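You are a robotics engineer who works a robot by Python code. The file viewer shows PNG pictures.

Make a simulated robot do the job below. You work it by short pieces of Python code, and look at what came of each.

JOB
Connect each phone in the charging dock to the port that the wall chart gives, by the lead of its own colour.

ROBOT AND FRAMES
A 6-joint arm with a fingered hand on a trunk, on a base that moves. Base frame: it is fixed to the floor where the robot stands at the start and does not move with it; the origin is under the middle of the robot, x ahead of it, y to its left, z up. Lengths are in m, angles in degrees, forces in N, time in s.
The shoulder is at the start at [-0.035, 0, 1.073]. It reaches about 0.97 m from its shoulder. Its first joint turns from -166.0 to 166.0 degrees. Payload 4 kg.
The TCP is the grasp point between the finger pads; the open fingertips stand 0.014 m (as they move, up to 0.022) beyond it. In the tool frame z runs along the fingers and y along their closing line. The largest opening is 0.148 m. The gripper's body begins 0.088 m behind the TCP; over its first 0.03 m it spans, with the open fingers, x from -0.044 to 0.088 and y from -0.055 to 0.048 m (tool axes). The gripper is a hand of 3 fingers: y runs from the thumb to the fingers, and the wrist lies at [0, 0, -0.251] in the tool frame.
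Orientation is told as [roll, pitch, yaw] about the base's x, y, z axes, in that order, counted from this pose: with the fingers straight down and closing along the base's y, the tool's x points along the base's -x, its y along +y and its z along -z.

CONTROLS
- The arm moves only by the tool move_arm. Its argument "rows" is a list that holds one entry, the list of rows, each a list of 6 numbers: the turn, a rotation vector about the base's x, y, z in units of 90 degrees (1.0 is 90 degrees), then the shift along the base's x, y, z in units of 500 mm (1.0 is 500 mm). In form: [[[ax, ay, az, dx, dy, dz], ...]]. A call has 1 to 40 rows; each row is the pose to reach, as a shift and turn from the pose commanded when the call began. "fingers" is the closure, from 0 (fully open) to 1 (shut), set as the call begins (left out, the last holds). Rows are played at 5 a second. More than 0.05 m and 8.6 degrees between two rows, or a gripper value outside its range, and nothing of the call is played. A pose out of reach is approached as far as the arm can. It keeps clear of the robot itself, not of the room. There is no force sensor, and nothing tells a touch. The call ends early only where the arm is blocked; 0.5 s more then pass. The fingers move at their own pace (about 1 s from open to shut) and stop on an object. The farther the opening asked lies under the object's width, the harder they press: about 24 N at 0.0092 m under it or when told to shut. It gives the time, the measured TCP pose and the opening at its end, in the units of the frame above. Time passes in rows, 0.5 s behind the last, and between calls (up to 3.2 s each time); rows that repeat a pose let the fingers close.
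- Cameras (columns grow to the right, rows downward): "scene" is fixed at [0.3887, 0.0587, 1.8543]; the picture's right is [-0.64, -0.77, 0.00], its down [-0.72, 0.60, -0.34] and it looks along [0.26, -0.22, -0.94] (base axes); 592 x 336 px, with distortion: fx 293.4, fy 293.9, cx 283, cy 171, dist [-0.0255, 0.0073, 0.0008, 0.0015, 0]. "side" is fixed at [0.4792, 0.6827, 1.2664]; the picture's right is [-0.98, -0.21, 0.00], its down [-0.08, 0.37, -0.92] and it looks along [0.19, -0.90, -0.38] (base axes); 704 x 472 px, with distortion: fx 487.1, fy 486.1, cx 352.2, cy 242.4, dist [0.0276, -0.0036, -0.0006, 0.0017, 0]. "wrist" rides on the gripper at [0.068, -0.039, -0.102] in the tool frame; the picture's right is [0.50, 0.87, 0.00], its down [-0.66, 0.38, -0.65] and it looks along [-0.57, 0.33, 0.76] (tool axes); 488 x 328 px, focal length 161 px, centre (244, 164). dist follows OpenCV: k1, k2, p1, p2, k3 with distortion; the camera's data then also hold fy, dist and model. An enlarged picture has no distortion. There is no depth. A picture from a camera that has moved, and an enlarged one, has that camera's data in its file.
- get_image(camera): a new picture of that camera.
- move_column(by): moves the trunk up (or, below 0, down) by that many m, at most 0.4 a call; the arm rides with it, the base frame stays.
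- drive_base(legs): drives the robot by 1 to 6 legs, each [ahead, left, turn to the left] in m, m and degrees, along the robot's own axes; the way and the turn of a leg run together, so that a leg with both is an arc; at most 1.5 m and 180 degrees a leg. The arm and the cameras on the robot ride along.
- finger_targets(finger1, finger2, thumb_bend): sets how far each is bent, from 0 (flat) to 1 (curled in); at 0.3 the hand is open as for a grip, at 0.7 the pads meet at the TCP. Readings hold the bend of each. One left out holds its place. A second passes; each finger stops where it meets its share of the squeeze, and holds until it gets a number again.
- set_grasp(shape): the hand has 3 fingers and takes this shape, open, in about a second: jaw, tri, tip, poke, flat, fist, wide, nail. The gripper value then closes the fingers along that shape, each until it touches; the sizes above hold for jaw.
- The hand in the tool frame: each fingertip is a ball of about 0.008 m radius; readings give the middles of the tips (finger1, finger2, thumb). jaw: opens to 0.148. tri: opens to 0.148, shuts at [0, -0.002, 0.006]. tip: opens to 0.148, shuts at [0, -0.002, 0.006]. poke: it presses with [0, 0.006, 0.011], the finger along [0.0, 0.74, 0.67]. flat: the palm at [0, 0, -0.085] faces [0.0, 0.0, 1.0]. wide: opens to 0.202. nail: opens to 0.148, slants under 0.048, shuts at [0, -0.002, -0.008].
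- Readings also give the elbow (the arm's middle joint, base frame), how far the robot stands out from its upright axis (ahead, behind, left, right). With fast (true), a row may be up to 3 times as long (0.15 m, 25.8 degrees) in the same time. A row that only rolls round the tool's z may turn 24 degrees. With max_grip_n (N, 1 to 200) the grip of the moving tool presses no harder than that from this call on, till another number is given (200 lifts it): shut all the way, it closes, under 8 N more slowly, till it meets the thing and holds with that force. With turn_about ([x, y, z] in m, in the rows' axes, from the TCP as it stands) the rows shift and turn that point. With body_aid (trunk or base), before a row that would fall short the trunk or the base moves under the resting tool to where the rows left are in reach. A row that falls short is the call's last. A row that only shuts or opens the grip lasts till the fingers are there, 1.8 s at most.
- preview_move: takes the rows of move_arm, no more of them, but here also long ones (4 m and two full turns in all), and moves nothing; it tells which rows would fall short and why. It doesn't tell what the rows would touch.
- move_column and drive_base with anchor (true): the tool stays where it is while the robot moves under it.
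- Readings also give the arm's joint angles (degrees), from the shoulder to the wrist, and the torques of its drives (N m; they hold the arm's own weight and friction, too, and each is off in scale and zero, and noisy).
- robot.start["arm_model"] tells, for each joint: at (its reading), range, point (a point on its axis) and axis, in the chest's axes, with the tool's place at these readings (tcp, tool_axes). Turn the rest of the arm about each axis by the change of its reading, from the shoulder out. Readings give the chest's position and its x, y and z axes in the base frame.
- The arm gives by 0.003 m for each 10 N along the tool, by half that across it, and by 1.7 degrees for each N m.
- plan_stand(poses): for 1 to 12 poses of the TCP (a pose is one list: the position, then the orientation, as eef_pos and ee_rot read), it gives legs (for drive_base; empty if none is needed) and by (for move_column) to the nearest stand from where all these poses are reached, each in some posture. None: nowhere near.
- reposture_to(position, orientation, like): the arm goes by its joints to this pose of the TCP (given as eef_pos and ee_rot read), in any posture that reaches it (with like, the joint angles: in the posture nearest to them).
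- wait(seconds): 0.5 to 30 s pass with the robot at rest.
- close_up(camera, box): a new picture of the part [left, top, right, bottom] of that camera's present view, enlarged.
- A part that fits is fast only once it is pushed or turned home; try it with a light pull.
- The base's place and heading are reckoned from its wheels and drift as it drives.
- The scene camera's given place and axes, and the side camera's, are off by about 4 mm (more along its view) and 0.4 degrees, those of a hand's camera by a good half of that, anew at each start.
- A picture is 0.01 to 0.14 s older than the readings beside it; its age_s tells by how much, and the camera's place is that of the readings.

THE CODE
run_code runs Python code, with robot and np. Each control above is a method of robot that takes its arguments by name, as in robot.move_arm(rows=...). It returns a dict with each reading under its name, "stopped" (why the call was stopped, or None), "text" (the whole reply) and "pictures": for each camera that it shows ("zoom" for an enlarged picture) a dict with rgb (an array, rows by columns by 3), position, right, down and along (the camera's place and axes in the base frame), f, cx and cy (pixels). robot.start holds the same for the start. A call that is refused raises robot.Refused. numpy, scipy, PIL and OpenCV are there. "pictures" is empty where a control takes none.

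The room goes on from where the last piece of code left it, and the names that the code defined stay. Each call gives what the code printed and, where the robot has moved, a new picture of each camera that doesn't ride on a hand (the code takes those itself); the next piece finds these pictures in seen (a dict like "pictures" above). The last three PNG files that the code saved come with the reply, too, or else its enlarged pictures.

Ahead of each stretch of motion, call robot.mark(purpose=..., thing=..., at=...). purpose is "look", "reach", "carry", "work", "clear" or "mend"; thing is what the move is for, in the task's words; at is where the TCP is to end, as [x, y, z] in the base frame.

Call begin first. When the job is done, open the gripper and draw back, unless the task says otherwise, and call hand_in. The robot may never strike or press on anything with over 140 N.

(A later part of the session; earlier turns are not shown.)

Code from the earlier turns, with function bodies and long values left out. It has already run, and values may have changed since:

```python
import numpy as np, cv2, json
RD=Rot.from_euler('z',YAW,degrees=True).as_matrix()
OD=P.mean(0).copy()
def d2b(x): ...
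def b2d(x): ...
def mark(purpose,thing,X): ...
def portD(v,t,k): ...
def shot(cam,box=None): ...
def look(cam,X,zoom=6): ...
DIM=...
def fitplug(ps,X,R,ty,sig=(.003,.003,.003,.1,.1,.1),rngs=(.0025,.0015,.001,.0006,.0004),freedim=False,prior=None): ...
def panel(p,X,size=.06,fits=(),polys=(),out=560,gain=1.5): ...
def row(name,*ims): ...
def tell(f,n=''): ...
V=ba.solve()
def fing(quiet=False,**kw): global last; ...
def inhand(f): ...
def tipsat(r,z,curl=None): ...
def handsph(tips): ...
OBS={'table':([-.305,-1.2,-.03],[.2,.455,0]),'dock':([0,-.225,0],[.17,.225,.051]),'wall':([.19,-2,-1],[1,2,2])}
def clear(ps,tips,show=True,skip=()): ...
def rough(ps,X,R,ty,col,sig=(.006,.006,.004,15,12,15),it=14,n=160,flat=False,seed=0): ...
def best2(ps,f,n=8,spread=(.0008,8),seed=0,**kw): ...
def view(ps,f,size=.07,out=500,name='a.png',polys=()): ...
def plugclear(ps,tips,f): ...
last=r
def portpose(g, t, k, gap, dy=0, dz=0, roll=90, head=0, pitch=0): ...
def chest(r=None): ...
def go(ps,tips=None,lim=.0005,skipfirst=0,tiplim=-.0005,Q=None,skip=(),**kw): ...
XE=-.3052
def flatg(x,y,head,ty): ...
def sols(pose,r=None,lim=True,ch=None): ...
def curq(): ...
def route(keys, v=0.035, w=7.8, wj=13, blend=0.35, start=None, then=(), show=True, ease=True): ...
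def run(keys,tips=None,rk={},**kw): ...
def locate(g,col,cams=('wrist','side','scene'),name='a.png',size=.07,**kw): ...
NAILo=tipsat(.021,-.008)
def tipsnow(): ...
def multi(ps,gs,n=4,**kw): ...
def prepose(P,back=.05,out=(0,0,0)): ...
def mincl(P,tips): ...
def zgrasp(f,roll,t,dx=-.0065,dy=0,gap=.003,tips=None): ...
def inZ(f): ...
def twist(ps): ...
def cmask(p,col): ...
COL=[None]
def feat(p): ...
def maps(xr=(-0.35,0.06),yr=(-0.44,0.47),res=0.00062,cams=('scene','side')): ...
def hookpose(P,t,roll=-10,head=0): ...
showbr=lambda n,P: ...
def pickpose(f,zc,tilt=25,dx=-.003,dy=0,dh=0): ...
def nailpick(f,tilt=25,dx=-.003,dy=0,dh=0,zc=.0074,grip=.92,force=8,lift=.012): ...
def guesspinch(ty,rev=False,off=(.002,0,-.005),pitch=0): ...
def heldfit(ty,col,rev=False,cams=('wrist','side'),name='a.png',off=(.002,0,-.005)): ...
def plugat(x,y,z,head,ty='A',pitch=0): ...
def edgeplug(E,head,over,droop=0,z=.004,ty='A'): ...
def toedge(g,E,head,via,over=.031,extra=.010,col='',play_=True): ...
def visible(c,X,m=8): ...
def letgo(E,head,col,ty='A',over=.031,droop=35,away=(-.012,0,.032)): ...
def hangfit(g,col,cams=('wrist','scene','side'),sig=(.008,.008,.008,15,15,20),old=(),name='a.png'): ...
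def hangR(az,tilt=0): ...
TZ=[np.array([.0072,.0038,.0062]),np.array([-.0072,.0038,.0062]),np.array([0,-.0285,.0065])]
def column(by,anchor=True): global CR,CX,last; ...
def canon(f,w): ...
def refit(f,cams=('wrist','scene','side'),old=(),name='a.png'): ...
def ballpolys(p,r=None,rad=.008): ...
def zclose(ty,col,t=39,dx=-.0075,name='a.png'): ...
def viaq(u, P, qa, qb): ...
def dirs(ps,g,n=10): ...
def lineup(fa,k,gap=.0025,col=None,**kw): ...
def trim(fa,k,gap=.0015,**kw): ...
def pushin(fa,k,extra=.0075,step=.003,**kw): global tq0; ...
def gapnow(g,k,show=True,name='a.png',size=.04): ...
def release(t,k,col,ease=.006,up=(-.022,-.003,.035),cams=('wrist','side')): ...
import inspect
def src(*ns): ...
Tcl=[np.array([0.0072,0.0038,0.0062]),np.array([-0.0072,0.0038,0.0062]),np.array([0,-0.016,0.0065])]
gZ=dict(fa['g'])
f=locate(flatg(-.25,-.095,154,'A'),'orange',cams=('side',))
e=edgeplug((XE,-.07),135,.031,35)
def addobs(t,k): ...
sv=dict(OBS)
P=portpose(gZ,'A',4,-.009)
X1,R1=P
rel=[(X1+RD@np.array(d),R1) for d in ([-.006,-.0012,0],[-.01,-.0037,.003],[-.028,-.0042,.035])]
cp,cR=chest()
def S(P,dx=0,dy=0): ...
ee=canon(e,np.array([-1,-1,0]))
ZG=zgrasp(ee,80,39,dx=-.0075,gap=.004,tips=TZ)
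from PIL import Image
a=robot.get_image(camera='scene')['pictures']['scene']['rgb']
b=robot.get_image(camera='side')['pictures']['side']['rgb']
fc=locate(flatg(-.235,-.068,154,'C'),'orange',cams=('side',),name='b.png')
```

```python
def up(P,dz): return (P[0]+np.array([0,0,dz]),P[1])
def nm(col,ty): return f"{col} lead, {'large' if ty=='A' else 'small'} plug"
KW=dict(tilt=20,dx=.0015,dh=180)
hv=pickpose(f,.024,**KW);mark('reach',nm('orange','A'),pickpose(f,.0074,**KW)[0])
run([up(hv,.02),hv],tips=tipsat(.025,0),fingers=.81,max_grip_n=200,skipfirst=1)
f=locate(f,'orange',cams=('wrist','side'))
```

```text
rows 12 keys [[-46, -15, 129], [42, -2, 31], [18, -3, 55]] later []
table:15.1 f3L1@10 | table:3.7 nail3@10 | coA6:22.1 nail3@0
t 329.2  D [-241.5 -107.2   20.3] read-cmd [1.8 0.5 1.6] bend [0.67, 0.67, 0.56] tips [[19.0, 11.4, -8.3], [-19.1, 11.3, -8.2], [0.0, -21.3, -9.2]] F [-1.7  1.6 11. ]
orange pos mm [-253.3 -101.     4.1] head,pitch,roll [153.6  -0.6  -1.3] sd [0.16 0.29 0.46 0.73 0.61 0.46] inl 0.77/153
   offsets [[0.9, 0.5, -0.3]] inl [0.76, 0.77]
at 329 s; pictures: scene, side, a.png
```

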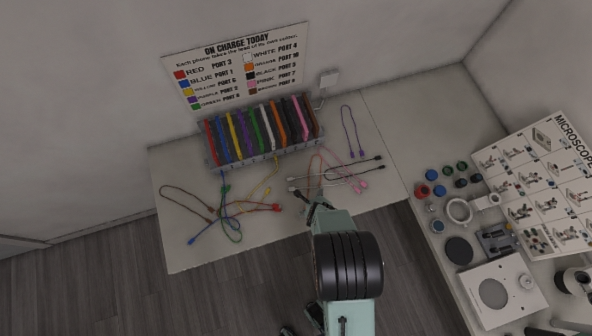

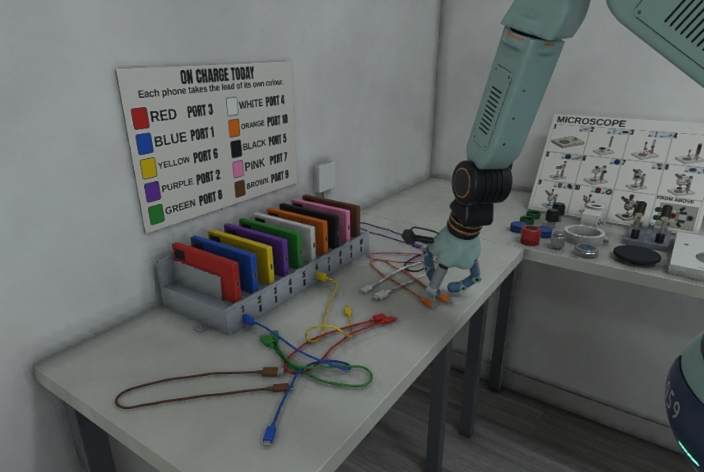

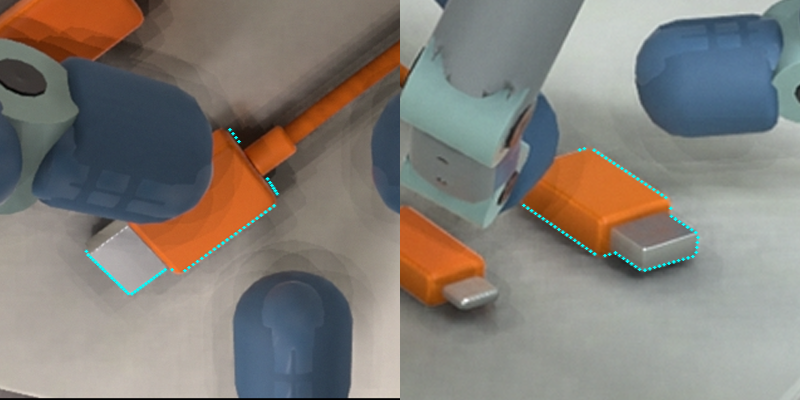

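```python
nailpick(f,**KW);h=heldfit('A','orange',True)
```

```text
table:5.4 f3L1@3 | table:-0.9 nail3@3
t 331.3  D [-242.7 -106.3    3.7] read-cmd [2.5 3.5 3.6] bend [0.75, 0.72, 0.58] tips [[9.2, 5.6, -12.3], [-12.8, 10.4, -9.2], [0.0, -17.3, -8.9]] F [-2.9  3.6 17.4]
t 332.6  D [-242.7 -106.3   15.7] read-cmd [1.4 1.5 0.1] bend [0.73, 0.71, 0.58] tips [[11.0, 5.3, -9.6], [-13.8, 7.7, -8.1], [0.2, -17.2, -8.3]] F [-1.6  1.6 10.8]
chord 0.0286
held pos mm [-250.7 -100.8   12.9] head,pitch,roll [155.8  -0.8  -0.4] sd [0.27 0.5  0.8  0.95 0.84 0.56] inl 0.76/106
balls in plug frame [[0.5, -13.7, 7.7], [1.2, 14.9, 7.8]] wrist dir [ 0.33 -0.02  0.94]
at 333 s; pictures: scene, side, a.png
```

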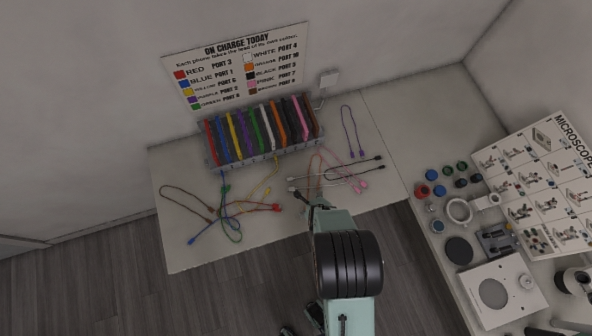

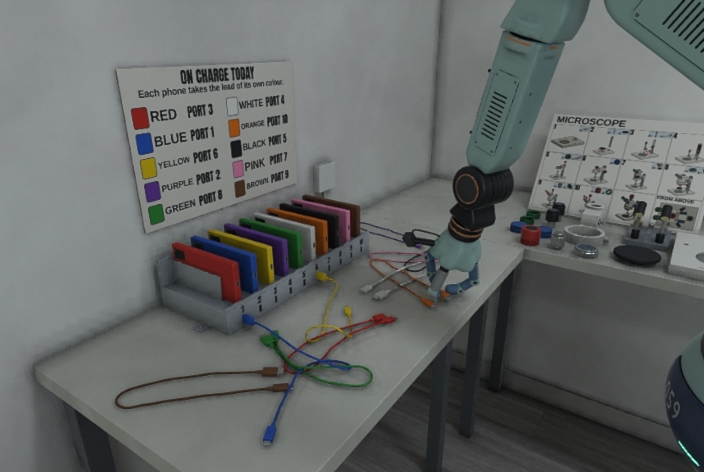

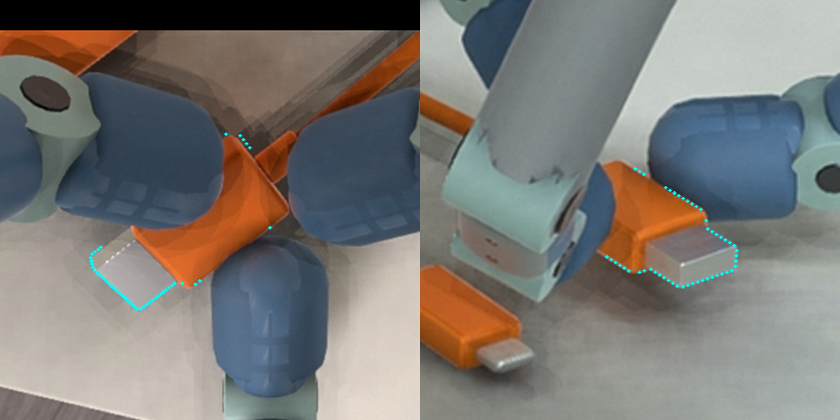

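```python
for hd in (135,145,155,165):
    out=[]
    for dr in (20,35,55,75):
        ee=canon(edgeplug((XE,-.08),hd,.031,dr),np.array([-1,-1,0]))
        out.append([round(mincl(zgrasp(ee,r,39,dx=-.0075,gap=.004,tips=TZ),TZ)[0]*1e3,1) for r in (72,90)])
    print(hd,out)
print(OBS['table'])
```

```text
135 [[np.float64(5.9), np.float64(0.4)], [np.float64(2.6), np.float64(-5.7)], [np.float64(-4.1), np.float64(-13.4)], [np.float64(-10.7), np.float64(-19.5)]]
145 [[np.float64(4.1), np.float64(-8.1)], [np.float64(-0.6), np.float64(-11.8)], [np.float64(-8.4), np.float64(-17.9)], [np.float64(-14.9), np.float64(-22.4)]]
155 [[np.float64(-6.6), np.float64(-17.6)], [np.float64(-8.7), np.float64(-19.7)], [np.float64(-12.7), np.float64(-23.1)], [np.float64(-19.9), np.float64(-22.4)]]
165 [[np.float64(-15.7), np.float64(-23.2)], [np.float64(-17.8), np.float64(-23.0)], [np.float64(-18.8), np.float64(-23.1)], [np.float64(-22.5), np.float64(-22.4)]]
([-0.3052, -1.2, -0.028], [0.2, 0.4555, 0])
at 333 s; pictures: none, as the robot has not moved
```

```python
E=(XE,-.025);hd=128
toedge(inhand(h),E,hd,[(-.275,-.075,.018,135)],col='orange')
def top(X,size=.3,name='a.png',cams=('scene','side'),out=640,gain=1.2):
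    row(name,*[panel(look(c,X,min(6,max(2,(1.25 if c=='scene' else 1.0)/size))),X,size,out=out,gain=gain) for c in cams])
top(d2b([-.24,-.07,0]),.25)
```

```text
rows 13 keys [[8, -4, 65], [87, -9, 11], [77, -15, 41], [76, -15, 41]] later []
(28, 28)
table:10.3 f3L1@11 | table:8.6 nail3@11
t 335.7  D [-319.7   -9.2   10.2] read-cmd [1.6 0.4 1. ] bend [0.73, 0.71, 0.58] tips [[11.0, 5.3, -9.6], [-13.8, 7.7, -8.1], [0.2, -17.2, -8.3]] F [ 0.9  2.8 13.9]
at 336 s; pictures: scene, side, a.png
```

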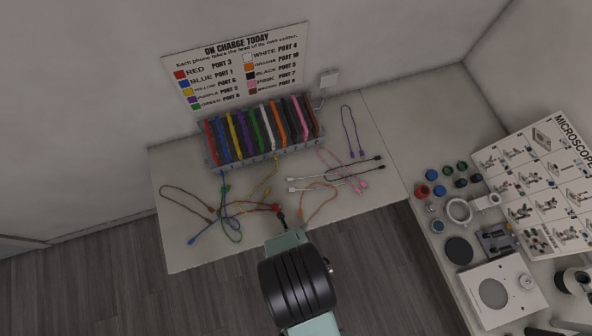

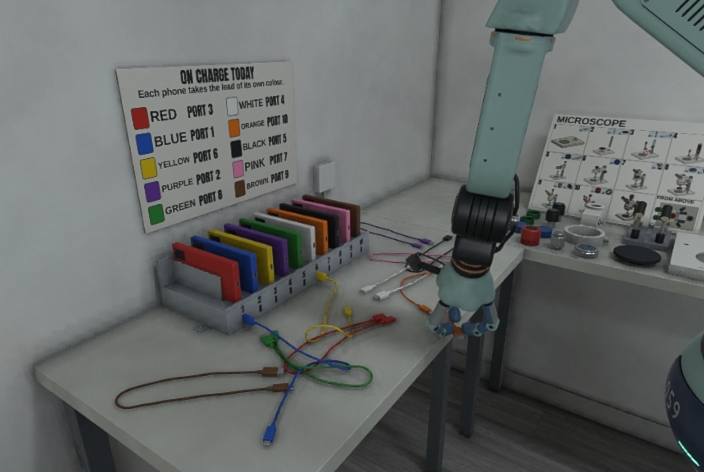

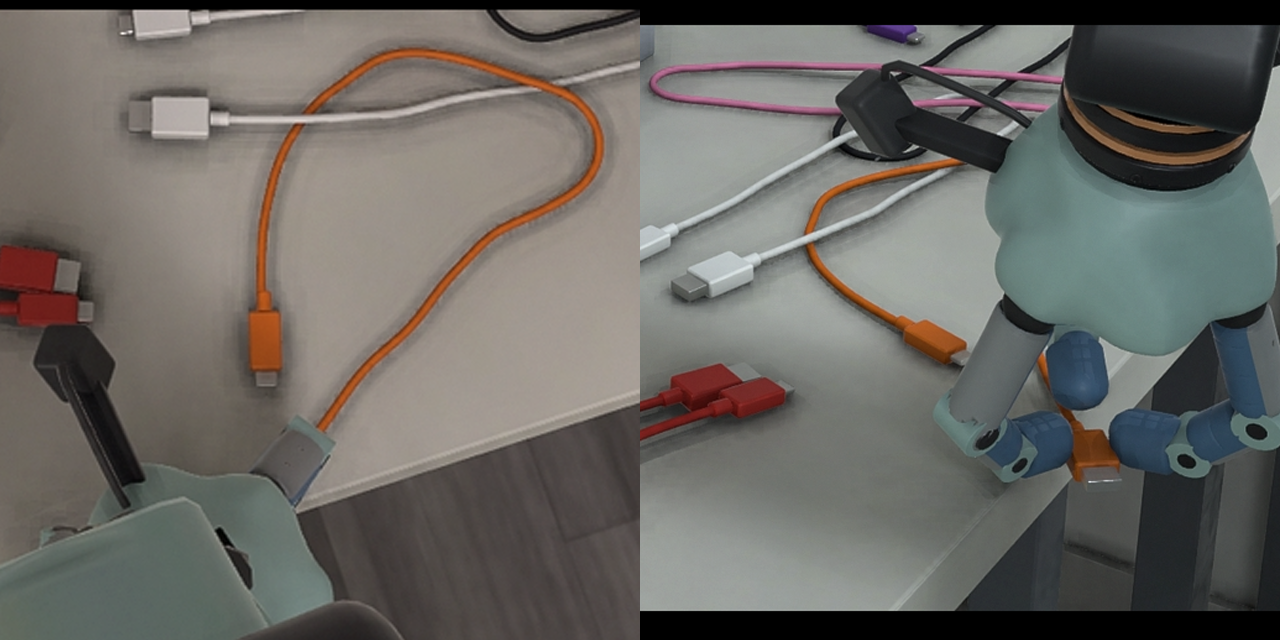

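```python
f=letgo(E,hd,'orange')
```

```text
views []
Traceback (most recent call last):
  File "code256", line 7, in letgo
    return hangfit(edgeplug(E,head,over,droop,ty=ty),col)
  File "code256", line 13, in hangfit
    f=find(use,g,col,sig,off=.0012);view(use,f,.08,out=420,name=name);f['ps']=use;return f
  File "code104", line 42, in find
    c=rough(ps,g['X'],g['R'],g['ty'],col,sig);f=best2(ps,c,n=n,**kw)
                                                ~~~~~^^^^^^^^^^^^^^^
  File "code104", line 36, in best2
    fs.sort(key=lambda h:-h['inl']);b=fs[0]
                                      ~~^^^
IndexError: list index out of range
at 339 s; pictures: scene, side, 887_zoom.png, 888_zoom.png, 889_zoom.png
```

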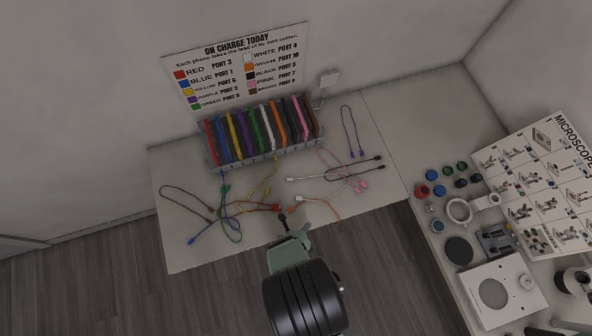

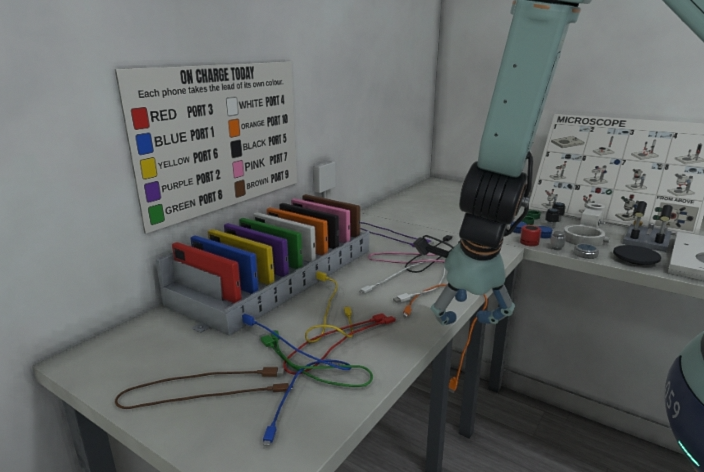

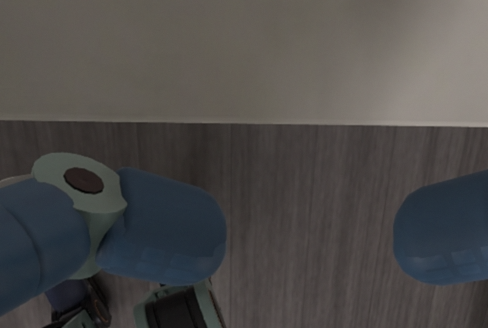

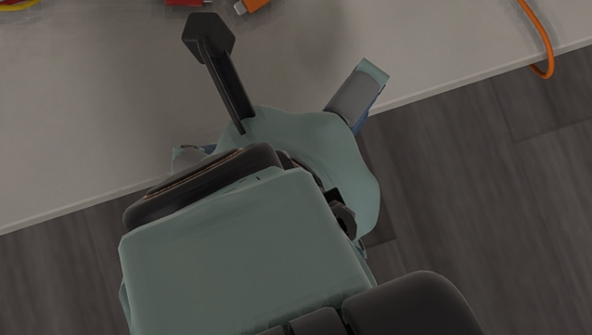

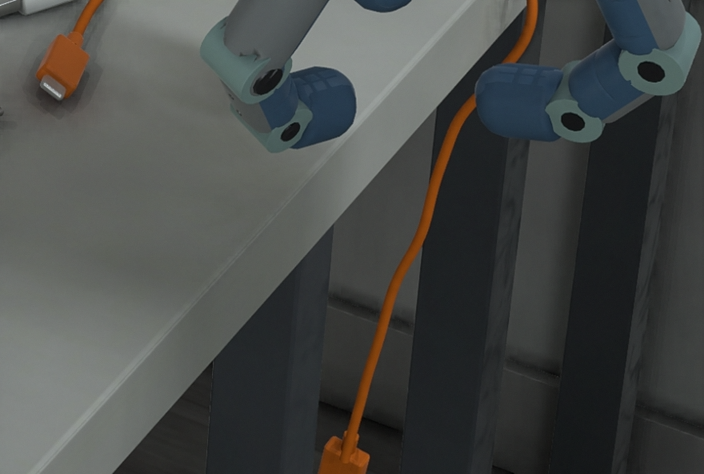

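```python
maps()
ps_=robot.get_image(camera='side')['pictures']['side'];pw=robot.get_image(camera='wrist')['pictures']['wrist']
p1=shot('side',[400,300,520,420]);
row('c.png',np.array(Image.fromarray(p1['rgb']).resize((700,int(700*p1['rgb'].shape[0]/p1['rgb'].shape[1])))),np.array(Image.fromarray(pw['rgb']).resize((976,656))))
```

```text
Traceback (most recent call last):
  File "code286", line 4, in <module>
    row('c.png',np.array(Image.fromarray(p1['rgb']).resize((700,int(700*p1['rgb'].shape[0]/p1['rgb'].shape[1])))),np.array(Image.fromarray(pw['rgb']).resize((976,656))))
    ~~~^^^^^^^^^^^^^^^^^^^^^^^^^^^^^^^^^^^^^^^^^^^^^^^^^^^^^^^^^^^^^^^^^^^^^^^^^^^^^^^^^^^^^^^^^^^^^^^^^^^^^^^^^^^^^^^^^^^^^^^^^^^^^^^^^^^^^^^^^^^^^^^^^^^^^^^^^^^^^^^^^^
  File "code21", line 118, in row
    def row(name,*ims): Image.fromarray(np.hstack(ims)).save(name)
                                        ~~~~~~~~~^^^^^
ValueError: all the input array dimensions except for the concatenation axis must match exactly, but along dimension 0, the array at index 0 has size 471 and the array at index 1 has size 656
at 344 s; pictures: a.png, b.png
```

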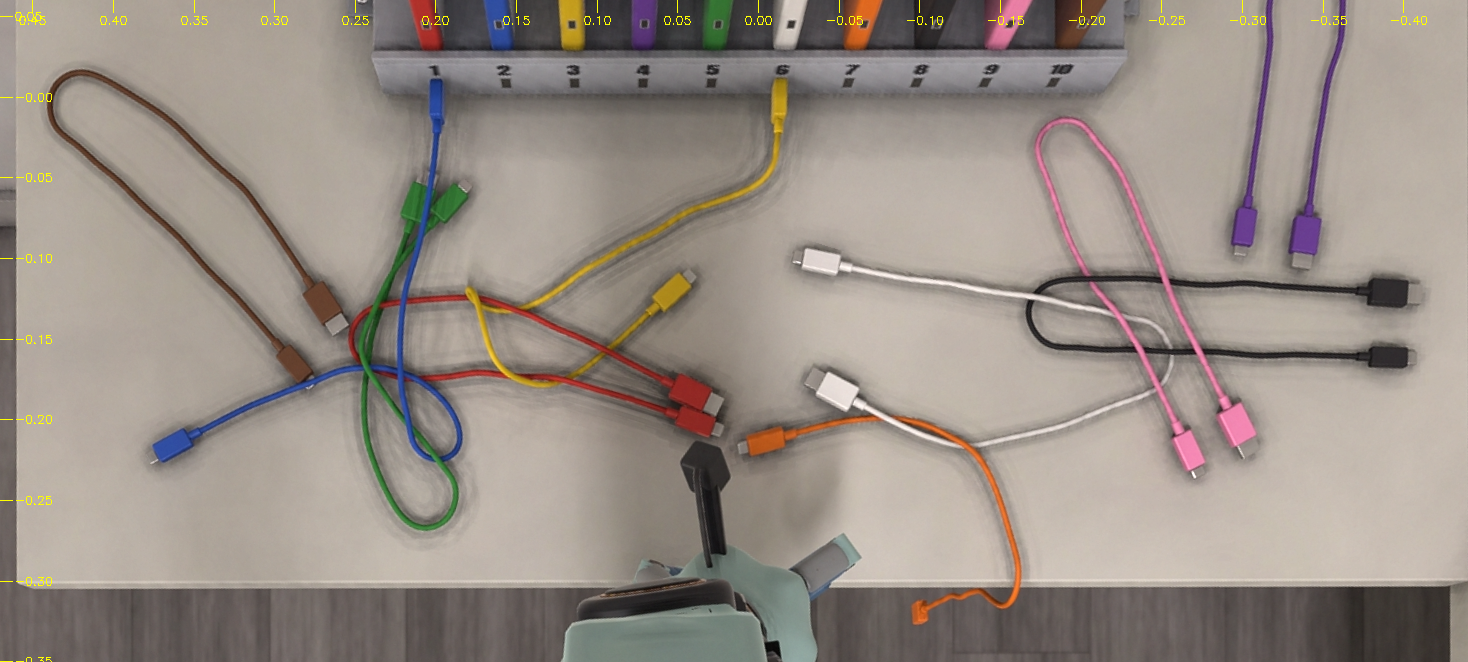

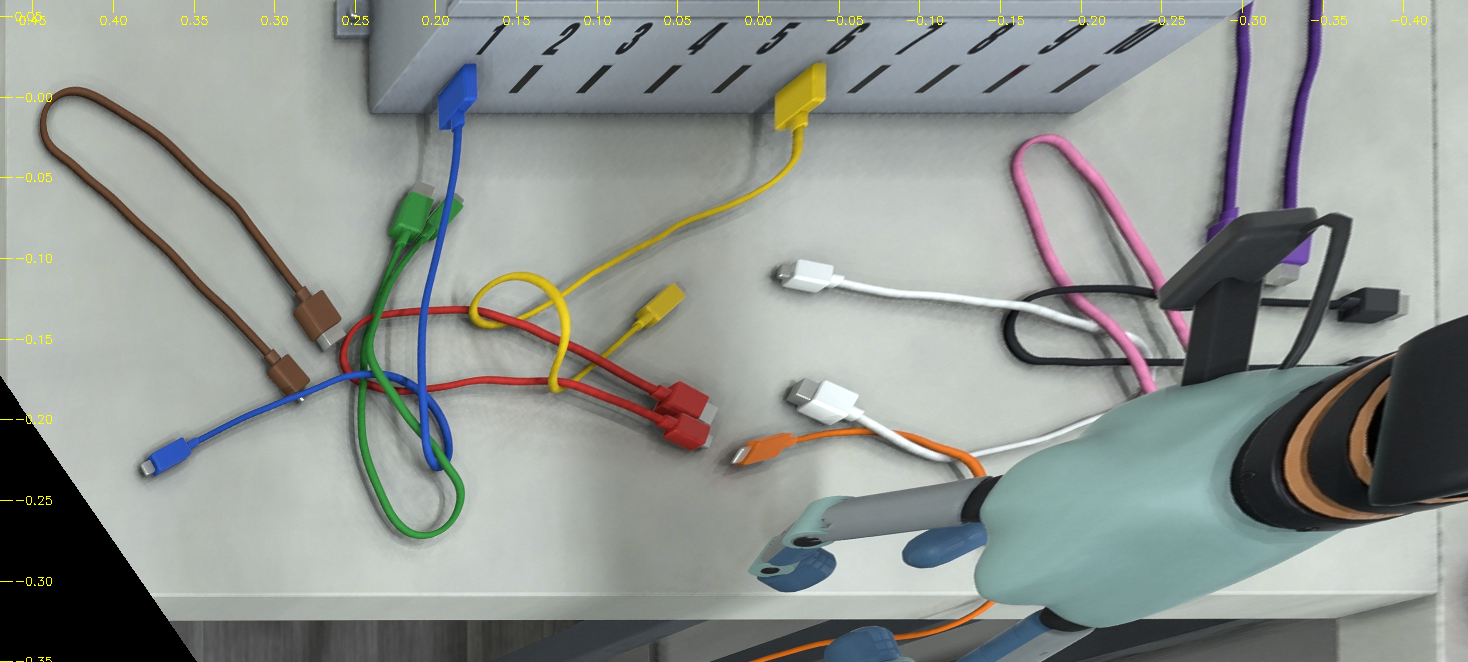

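```python
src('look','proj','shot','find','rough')
def ray(p,uv):
    d=p['along']+p['right']*(uv[0]-p['cx'])/p['f']+p['down']*(uv[1]-p['cy'])/p['f'];return np.array(p['position']),d/np.linalg.norm(d)
def tri(rs):
    A=sum(np.eye(3)-np.outer(d,d) for o,d in rs);b=sum((np.eye(3)-np.outer(d,d))@o for o,d in rs);return np.linalg.solve(A,b)
import cv2
def blob(p,col,er=5):
    m=cmask(p,col).astype(np.uint8);dt=cv2.distanceTransform(m,cv2.DIST_L2,5);ys,xs=np.where(dt>dt.max()*.75);return np.array([xs.mean(),ys.mean()]),dt.max()
pA=shot('side',[405,345,505,412]);pB=look('scene',d2b([-.318,-.10,0]),6)
uA,_=blob(pA,'orange');print(uA,_)
sc=np.array(pB['position']);X=tri([ray(pA,uA),(sc,(d2b([-.319,-.10,0])-sc)/np.linalg.norm(d2b([-.319,-.10,0])-sc))]);print(b2d(X))
row('a.png',panel(pA,X,.08),panel(pB,X,.08,gain=2.5),panel(look('wrist',X,6),X,.08,gain=2.5))
```

```text
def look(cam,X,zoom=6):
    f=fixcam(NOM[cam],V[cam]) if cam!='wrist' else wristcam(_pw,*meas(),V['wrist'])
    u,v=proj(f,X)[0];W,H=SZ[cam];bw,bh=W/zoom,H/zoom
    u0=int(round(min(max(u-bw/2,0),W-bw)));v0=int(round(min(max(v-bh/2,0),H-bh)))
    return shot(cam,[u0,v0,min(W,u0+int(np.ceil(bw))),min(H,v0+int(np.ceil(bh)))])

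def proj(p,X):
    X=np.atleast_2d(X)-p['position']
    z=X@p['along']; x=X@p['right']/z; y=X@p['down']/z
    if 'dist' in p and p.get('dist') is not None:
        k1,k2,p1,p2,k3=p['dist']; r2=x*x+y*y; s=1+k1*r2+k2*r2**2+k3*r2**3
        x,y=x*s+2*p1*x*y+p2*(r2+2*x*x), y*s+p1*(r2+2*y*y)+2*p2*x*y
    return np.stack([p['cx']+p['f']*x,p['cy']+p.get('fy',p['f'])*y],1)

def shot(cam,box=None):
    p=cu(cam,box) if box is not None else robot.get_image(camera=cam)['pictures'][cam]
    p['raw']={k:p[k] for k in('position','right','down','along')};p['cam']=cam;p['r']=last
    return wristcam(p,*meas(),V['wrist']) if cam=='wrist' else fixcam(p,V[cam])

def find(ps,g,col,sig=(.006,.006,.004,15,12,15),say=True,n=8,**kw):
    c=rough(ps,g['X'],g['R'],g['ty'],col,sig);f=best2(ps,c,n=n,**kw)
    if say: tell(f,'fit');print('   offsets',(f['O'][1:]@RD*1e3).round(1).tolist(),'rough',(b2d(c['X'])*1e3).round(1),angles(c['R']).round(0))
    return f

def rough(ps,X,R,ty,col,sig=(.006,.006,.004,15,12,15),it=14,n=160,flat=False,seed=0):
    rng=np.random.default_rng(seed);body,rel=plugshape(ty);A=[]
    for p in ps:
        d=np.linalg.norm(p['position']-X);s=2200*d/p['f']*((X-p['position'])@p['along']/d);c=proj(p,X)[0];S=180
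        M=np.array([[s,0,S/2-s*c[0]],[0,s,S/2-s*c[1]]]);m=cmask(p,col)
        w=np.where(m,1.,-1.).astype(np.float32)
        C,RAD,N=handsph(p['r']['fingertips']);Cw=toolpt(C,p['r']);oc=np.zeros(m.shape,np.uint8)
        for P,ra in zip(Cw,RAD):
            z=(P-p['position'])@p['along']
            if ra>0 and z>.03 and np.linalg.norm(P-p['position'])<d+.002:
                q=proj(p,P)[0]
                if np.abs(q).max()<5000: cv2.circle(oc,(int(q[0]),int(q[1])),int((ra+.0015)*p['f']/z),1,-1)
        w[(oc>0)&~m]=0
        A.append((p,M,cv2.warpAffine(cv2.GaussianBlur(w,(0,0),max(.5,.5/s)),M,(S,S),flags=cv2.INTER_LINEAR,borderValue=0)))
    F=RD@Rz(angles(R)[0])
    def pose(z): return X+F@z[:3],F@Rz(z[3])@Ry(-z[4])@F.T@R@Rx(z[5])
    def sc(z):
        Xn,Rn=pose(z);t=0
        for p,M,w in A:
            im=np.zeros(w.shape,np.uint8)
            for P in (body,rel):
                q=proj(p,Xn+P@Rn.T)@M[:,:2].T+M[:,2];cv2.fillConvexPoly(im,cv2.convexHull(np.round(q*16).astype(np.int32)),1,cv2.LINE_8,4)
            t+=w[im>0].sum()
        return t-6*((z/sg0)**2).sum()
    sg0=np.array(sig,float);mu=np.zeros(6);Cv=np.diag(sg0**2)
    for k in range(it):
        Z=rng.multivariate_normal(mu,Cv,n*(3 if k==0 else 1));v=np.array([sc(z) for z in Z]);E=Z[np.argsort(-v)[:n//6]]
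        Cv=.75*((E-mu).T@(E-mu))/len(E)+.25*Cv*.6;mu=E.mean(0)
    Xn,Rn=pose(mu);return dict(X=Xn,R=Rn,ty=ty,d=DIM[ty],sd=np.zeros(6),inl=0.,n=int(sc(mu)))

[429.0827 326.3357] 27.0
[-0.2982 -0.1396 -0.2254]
at 344 s; pictures: a.png
```

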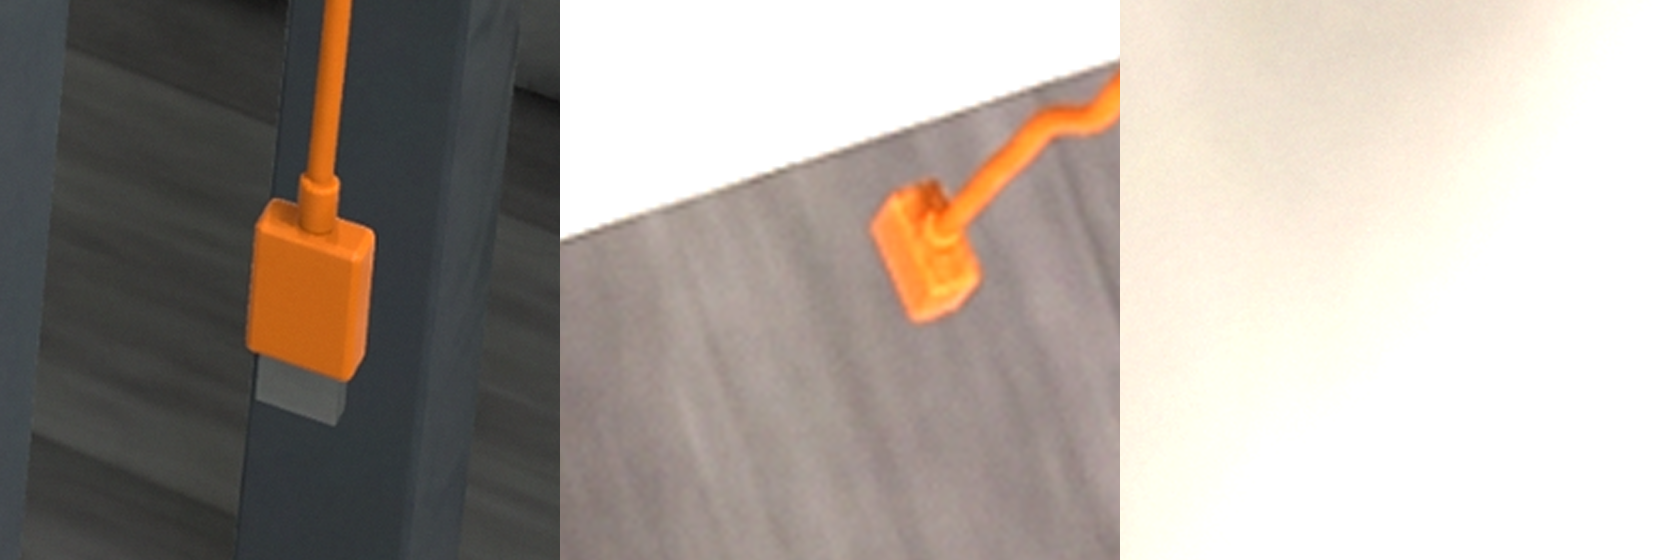

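```python
g=dict(X=X,R=hangR(190),ty='A',d=DIM['A'])
f=hangfit(g,'orange',cams=('side','scene'),sig=(.003,.003,.003,15,15,25));f=canon(f,-RD[:,0]);print((RD.T@f['R']).round(2))
for r in (72,80,90):
    G=zgrasp(f,r,39,dx=-.0075,gap=.004,tips=TZ);print(r,S(G),S(prepose(G,.06)),mincl(G,TZ),b2d(G[0]-G[1][:,2]*.251).round(3))
print(curq().round(),S(portpose(gZ,'A',10,.007)))
```

```text
views ['side', 'scene']
fit pos mm [-297.4 -154.7 -237.5] head,pitch,roll [157.2 -89.4  63.3] sd [0.84 0.29 1.05 1.58 0.61 0.31] inl 0.82/97
   offsets [[0.7, 0.1, 0.1]] rough [-297.1 -154.3 -236. ] [ -95.  -90. -160.]
[[-0.01 -1.   -0.07]
 [ 0.   -0.07  1.  ]
 [-1.    0.01  0.01]]
72 [[44, 92, 104, -9, -71, -89]] [[46, 89, 116, -10, -80, -91]] (np.float64(0.10170575612891508), 'palm') [-0.486 -0.092 -0.066]
80 [[49, 92, 103, -20, -70, -93]] [[53, 89, 115, 158, 77, 83], [53, 89, 115, -22, -77, -97]] (np.float64(0.10469851128017449), 'palm') [-0.493 -0.12  -0.066]
90 [[55, 92, 101, 147, 67, 84], [55, 92, 101, -33, -67, -96]] [[61, 88, 111, 143, 71, 78], [61, 88, 111, -37, -71, -102]] (np.float64(0.10761543159609233), 'palm') [-0.496 -0.154 -0.066]
[ 19.  34. 132.  85. -14.  32.] [[46, 62, 79, 98, 22, -26], [46, 62, 79, -82, -22, 154]]
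at 344 s; pictures: a.png
```

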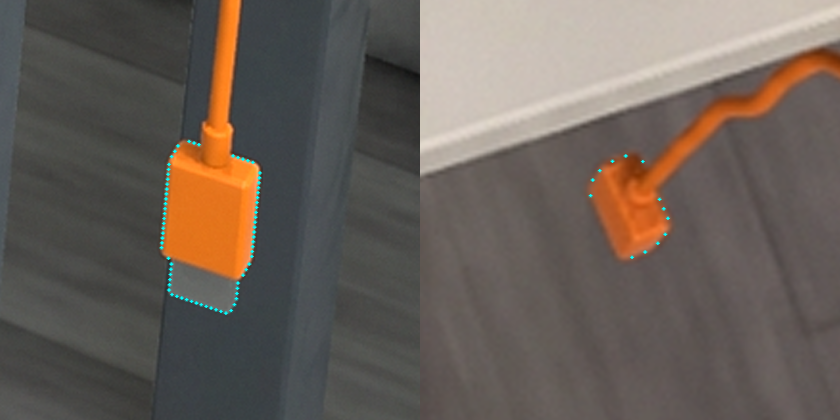

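```python
G=zgrasp(f,88,40,dx=-.0075,gap=.005,tips=TZ);Pp=prepose(G,.045)
qa=curq();qb=[q for q in sols(Pp) if q[3]>0][0]
ks=[viaq(.35,[-.385,-.07,0.0],qa,qb),viaq(.85,[-.375,-.145,-.15],qa,qb),Pp]
ps,Q=route(ks,v=.04,blend=.4);clear(ps,TZ);print(Q.min(0).round(),Q.max(0).round())
cord=[d2b([-.312,-.16,z]) for z in np.linspace(0,-.04,5)]+[d2b([-.31+.012*u,-.155,-.04-.17*u]) for u in np.linspace(0,1,12)]
C_,RAD_,N_=handsph(TZ);print(min((np.linalg.norm((X_+C_@R_.T)[:,None]-np.array(cord)[None],axis=2)-RAD_[:,None]).min() for X_,R_ in ps))
mark('reach',nm('orange','A'),G[0]);fing(finger1=.70,finger2=.70,thumb_bend=.59,quiet=True)
go(ps,tips=TZ,Q=Q);print(tipsnow())
f=refit(f,cams=('wrist','side'),old=[p for p in f['ps'] if p['cam']=='scene'])
```

```text
rows 25 keys [[85, -14, 32], [107, 15, 49], [138, 58, 73], [147, 70, 80]] later []
table:27.2 f3L1@6 | table:20.2 nail3@2
[ 20.  34. 110.  85. -14.  32.] [ 63.  89. 133. 147.  70.  80.]
0.023464697410982765
table:27.2 f3L1@6 | table:20.2 nail3@2
t 351.0  D [-336.7 -142.5 -196.6] read-cmd [0.7 0.2 0.8] bend [0.7, 0.7, 0.59] tips [[7.1, 3.6, 6.3], [-6.2, 4.1, 5.9], [0.3, -28.2, 6.1]] F [ 16.9  -0.3 -21.6]
[array([0.0071, 0.0036, 0.0063]), array([-0.0062,  0.0041,  0.0059]), array([ 0.0003, -0.0282,  0.0061])]
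 pos mm [-296.7 -154.9 -236.7] head,pitch,roll [-119.4  -89.5  146.5] sd [0.57 0.56 0.16 1.27 0.4  0.29] inl 0.52/200
  moved [-0.8 -0.7 -0.3] [[0.1, -0.2, 0.3], [0.0, 0.3, -0.1]]
balls f1,f2,th in plug [[-30.5, 38.8, 18.5], [-40.9, 30.5, 18.6], [-35.6, 36.0, -13.5]] wrist dir [-0.65  0.76  0.03]
at 351 s; pictures: scene, side, a.png
```

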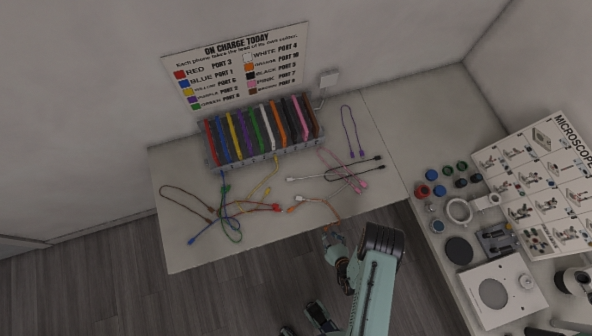

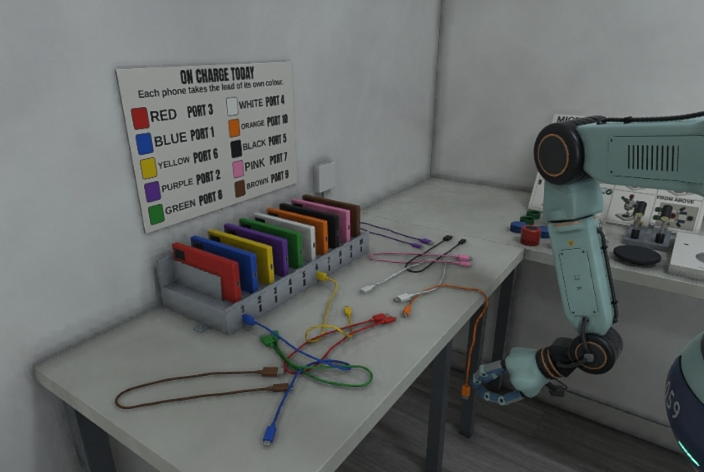

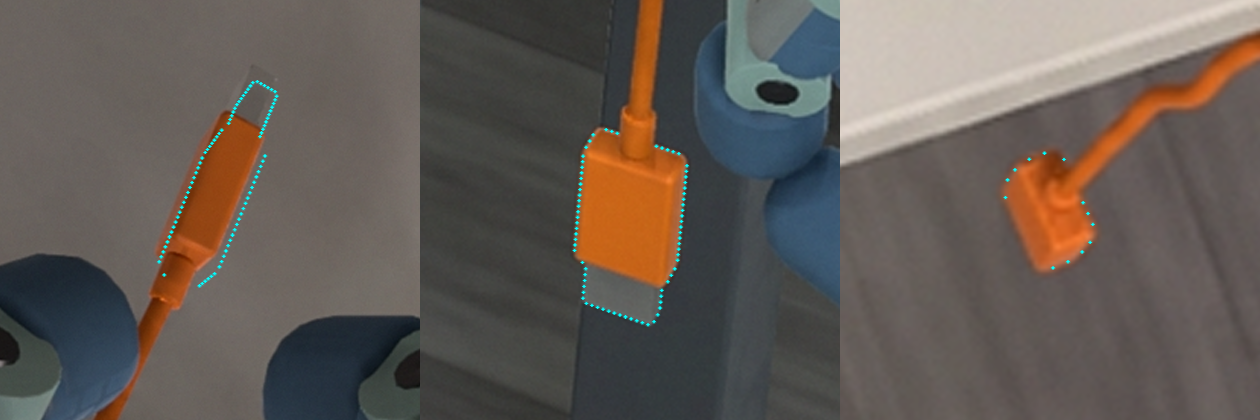

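```python
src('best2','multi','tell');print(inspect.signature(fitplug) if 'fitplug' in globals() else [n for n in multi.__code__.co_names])
pw=look('wrist',f['X'],4);c=rough([pw],f['X'],f['R'],'A','orange',(.003,.003,.003,2,2,2))
h=best2([pw],c,n=8,spread=(.001,2),sig=(.002,.002,.002,.03,.03,.03));tell(h);print(((h['X']-f['X'])@f['R']*1e3).round(1));view([pw],h,.07,out=500)
```

```text
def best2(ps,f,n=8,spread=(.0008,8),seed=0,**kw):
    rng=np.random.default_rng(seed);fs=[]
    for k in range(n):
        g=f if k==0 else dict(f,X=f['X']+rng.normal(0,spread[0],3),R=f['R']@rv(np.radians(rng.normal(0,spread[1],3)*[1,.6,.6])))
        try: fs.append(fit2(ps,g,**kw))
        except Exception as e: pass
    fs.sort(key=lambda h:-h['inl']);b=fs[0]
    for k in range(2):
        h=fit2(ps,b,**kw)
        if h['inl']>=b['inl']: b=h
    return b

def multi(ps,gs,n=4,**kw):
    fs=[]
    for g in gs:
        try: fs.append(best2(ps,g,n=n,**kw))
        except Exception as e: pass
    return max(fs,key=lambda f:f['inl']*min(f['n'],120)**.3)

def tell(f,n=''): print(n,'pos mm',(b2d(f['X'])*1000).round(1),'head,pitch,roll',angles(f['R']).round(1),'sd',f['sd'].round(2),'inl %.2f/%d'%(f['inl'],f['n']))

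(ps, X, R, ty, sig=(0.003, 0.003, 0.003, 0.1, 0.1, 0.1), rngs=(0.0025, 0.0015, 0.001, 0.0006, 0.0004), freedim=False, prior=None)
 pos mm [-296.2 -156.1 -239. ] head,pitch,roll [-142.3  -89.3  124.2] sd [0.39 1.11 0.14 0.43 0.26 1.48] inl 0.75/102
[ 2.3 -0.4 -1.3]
at 351 s; pictures: a.png
```

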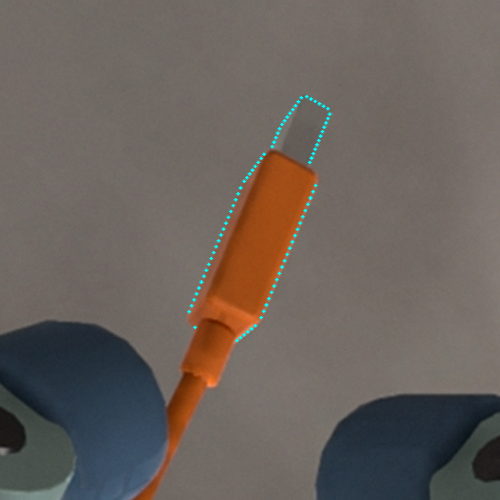

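```python
def wfit(f,col=None,sig=(.002,.002,.002,.03,.03,.03),rs=(.002,.002,.002,2,2,2),extra=('side',),name='a.png',show=True):
    col=col or COL[0];pw=look('wrist',f['X'],4.3);c=rough([pw],f['X'],f['R'],f['ty'],col,rs)
    h=multi([pw],[c,f],n=6,spread=(.001,2),sig=sig);tell(h);print('  moved',((h['X']-f['X'])@f['R']*1e3).round(1));inZ(h)
    if show: view([pw]+[look(c_,h['X'],6) for c_ in extra if visible(c_,h['X'])],h,.07,out=480,name=name)
    h['ps']=[pw];return h
f=h;G=zgrasp(f,89,40,dx=-.0075,gap=.004)
ps,Q=route([prepose(G,.02),G],v=.012,blend=.2,show=False);print(plugclear(ps,tipsnow(),f));go(ps,Q=Q)
f=wfit(f)
```

```text
(np.float64(0.004), 'f2L2', 5)

t 352.5  D [-301.  -144.2 -227.2] read-cmd [ 1.8  0.9 -0.9] bend [0.7, 0.7, 0.59] tips [[7.1, 3.6, 6.3], [-6.2, 4.1, 5.9], [0.3, -28.2, 6.1]] F [ 15.2  -0.4 -20. ]
 pos mm [-297.1 -156.4 -238.4] head,pitch,roll [117.  -89.8  23.7] sd [0.16 0.57 0.11 0.34 0.21 0.97] inl 0.81/105
  moved [-0.6  0.9 -0.2]
balls f1,f2,th in plug [[-1.7, 3.1, 16.3], [-11.8, -5.5, 16.2], [-6.3, -0.1, -15.8]] wrist dir [-0.67  0.74  0.02]
at 352 s; pictures: scene, side, a.png
```

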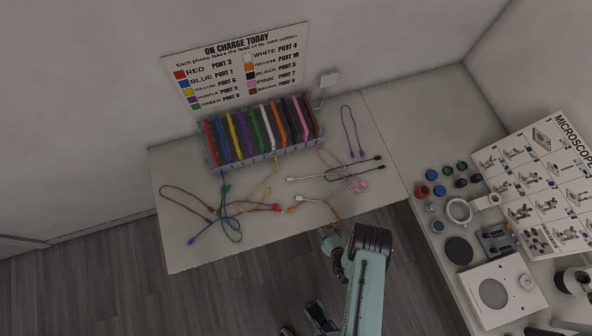

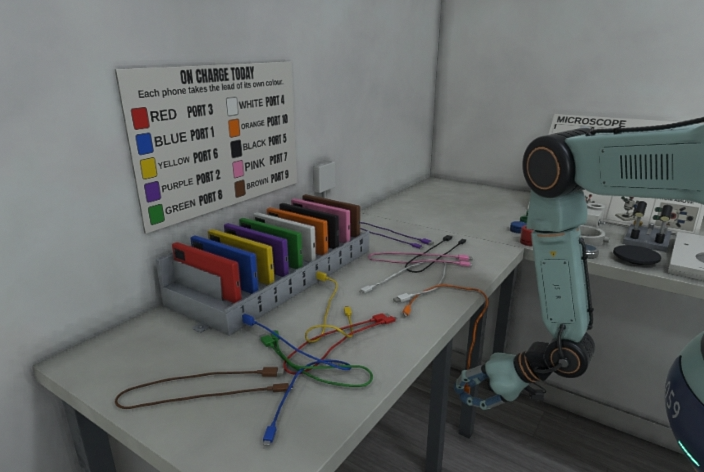

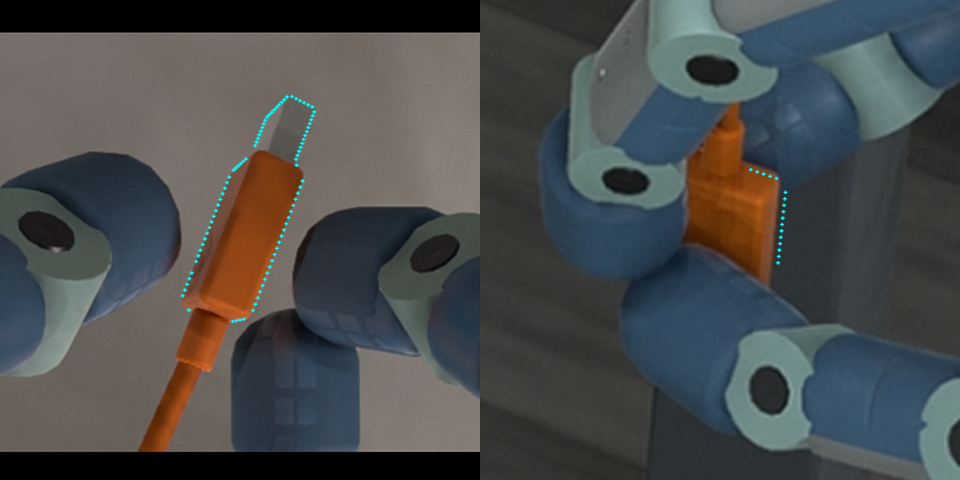

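```python
h=zclose('A','orange',t=41)
```

```text
t 353.7  D [-301.  -144.2 -227.2] read-cmd [ 1.6  0.9 -0.8] bend [0.68, 0.68, 0.7] tips [[7.9, 8.9, 6.0], [-7.2, 8.6, 6.6], [-0.5, -9.0, 7.0]] F [ 15.7  -0.7 -20.6]
inl 0.68/72
balls f1,f2,th in plug [[-0.7, 3.8, 8.8], [-11.6, -6.6, 8.4], [-6.2, -2.4, -9.1]] wrist dir [-0.66  0.75  0.  ]
at 354 s; pictures: scene, side, a.png
```

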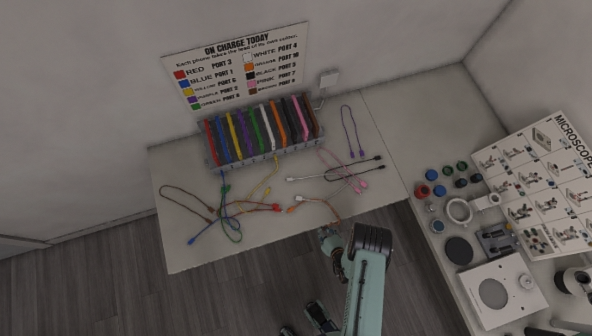

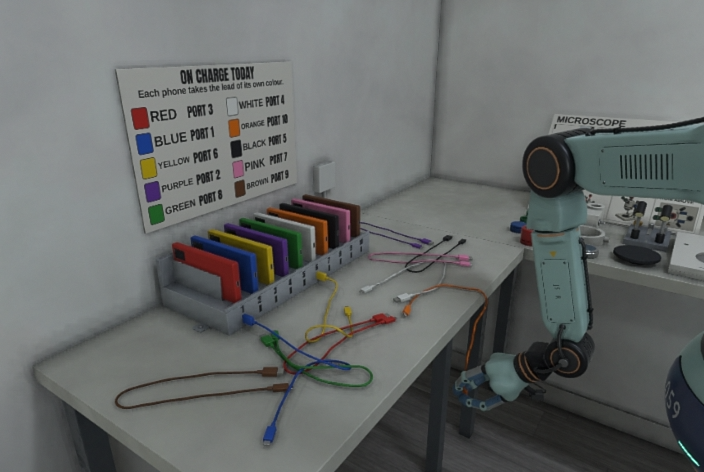

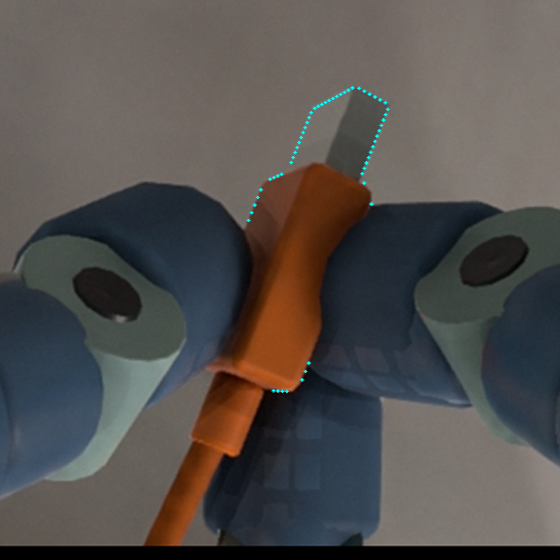

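```python
g=inhand(h);k=10;Pin=portpose(g,'A',k,.007);Ph=portpose(g,'A',k,-.009)
clear([Ph],tipsnow());print(S(Pin))
C_,RAD_,N_=handsph(tipsnow());W_=(Ph[0]+C_@Ph[1].T-OD)@RD;low=W_[:,2]-RAD_
for i in np.argsort(low)[:8]: print(N_[i],(W_[i]*1e3).round(1),round(low[i]*1e3,1))
qa=curq();qb=[q for q in sols(Pin) if q[3]>0][0]
ks=[viaq(.12,[-.365,-.155,-.13],qa,qb),viaq(.55,[-.35,-.17,.05],qa,qb),viaq(.92,[-.16,-.185,.065],qa,qb),(Pin[0]+RD@np.array([-.025,0,.012]),Pin[1]),Pin]
ps,Q=route(ks,v=.035,blend=.4);clear(ps,tipsnow());print(twist(ps),Q.min(0).round(),Q.max(0).round());dirs(ps,g)
top(d2b([-.03,-.19,0]),.12)
```

```text
table:0.3 f2L1@0 | table:0.8 f2L2@0 | dock:-1.4 f1L1@0 | dock:-0.9 f1L2@0 | ph10:7.0 f1L1@0 | ph10:7.5 f1L2@0
[[45, 61, 81, 107, 19, -31], [45, 61, 81, -73, -19, 149]]
f2L1 [ -44.1 -202.5   10.3] 0.3
f2L2 [ -44.1 -202.5   10.3] 0.8
f2L2 [ -38.8 -201.3   10.6] 1.5
f2L2 [ -33.6 -200.    10.8] 2.1
nail3 [ -14.  -183.9    2.6] 2.6
f2L2 [ -28.3 -198.8   11.1] 2.7
nail2 [ -14.1 -192.6    3.3] 3.3
f2L2 [ -23.1 -197.6   11.3] 3.3
rows 29 keys [[149, 63, 86], [144, 58, 72], [125, 39, 22], [110, 22, -22], [113, 20, -39], [107, 19, -31]] later []
table:0.3 f2L1@28 | table:0.8 f2L2@28 | dock:14.6 f1L1@28 | dock:15.1 f1L2@28 | ph10:21.8 f1L1@28 | ph10:22.3 f1L2@28
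(180, 183) [ 45.  41.  81. 107.  19. -35.] [ 64.  89. 134. 148.  63.  85.]
[[[0, 0, -10], [-10, 0, 0]], [[-1, -1, -10], [-10, -1, 1]], [[-1, -2, -10], [-10, -2, 2]], [[-1, -3, -9], [-9, -4, 2]], [[0, -5, -9], [-8, -5, 3]], [[1, -6, -8], [-7, -6, 4]], [[2, -7, -7], [-6, -7, 5]], [[4, -7, -6], [-4, -7, 6]], [[6, -7, -5], [-3, -7, 7]], [[7, -6, -3], [-1, -6, 8]], [[8, -5, -2], [0, -5, 9]], [[9, -3, -2], [0, -3, 9]], [[10, -2, -1], [1, -2, 10]], [[10, 0, 0], [0, 0, 10]], [[10, 0, 0], [0, 0, 10]]]
at 354 s; pictures: a.png
```

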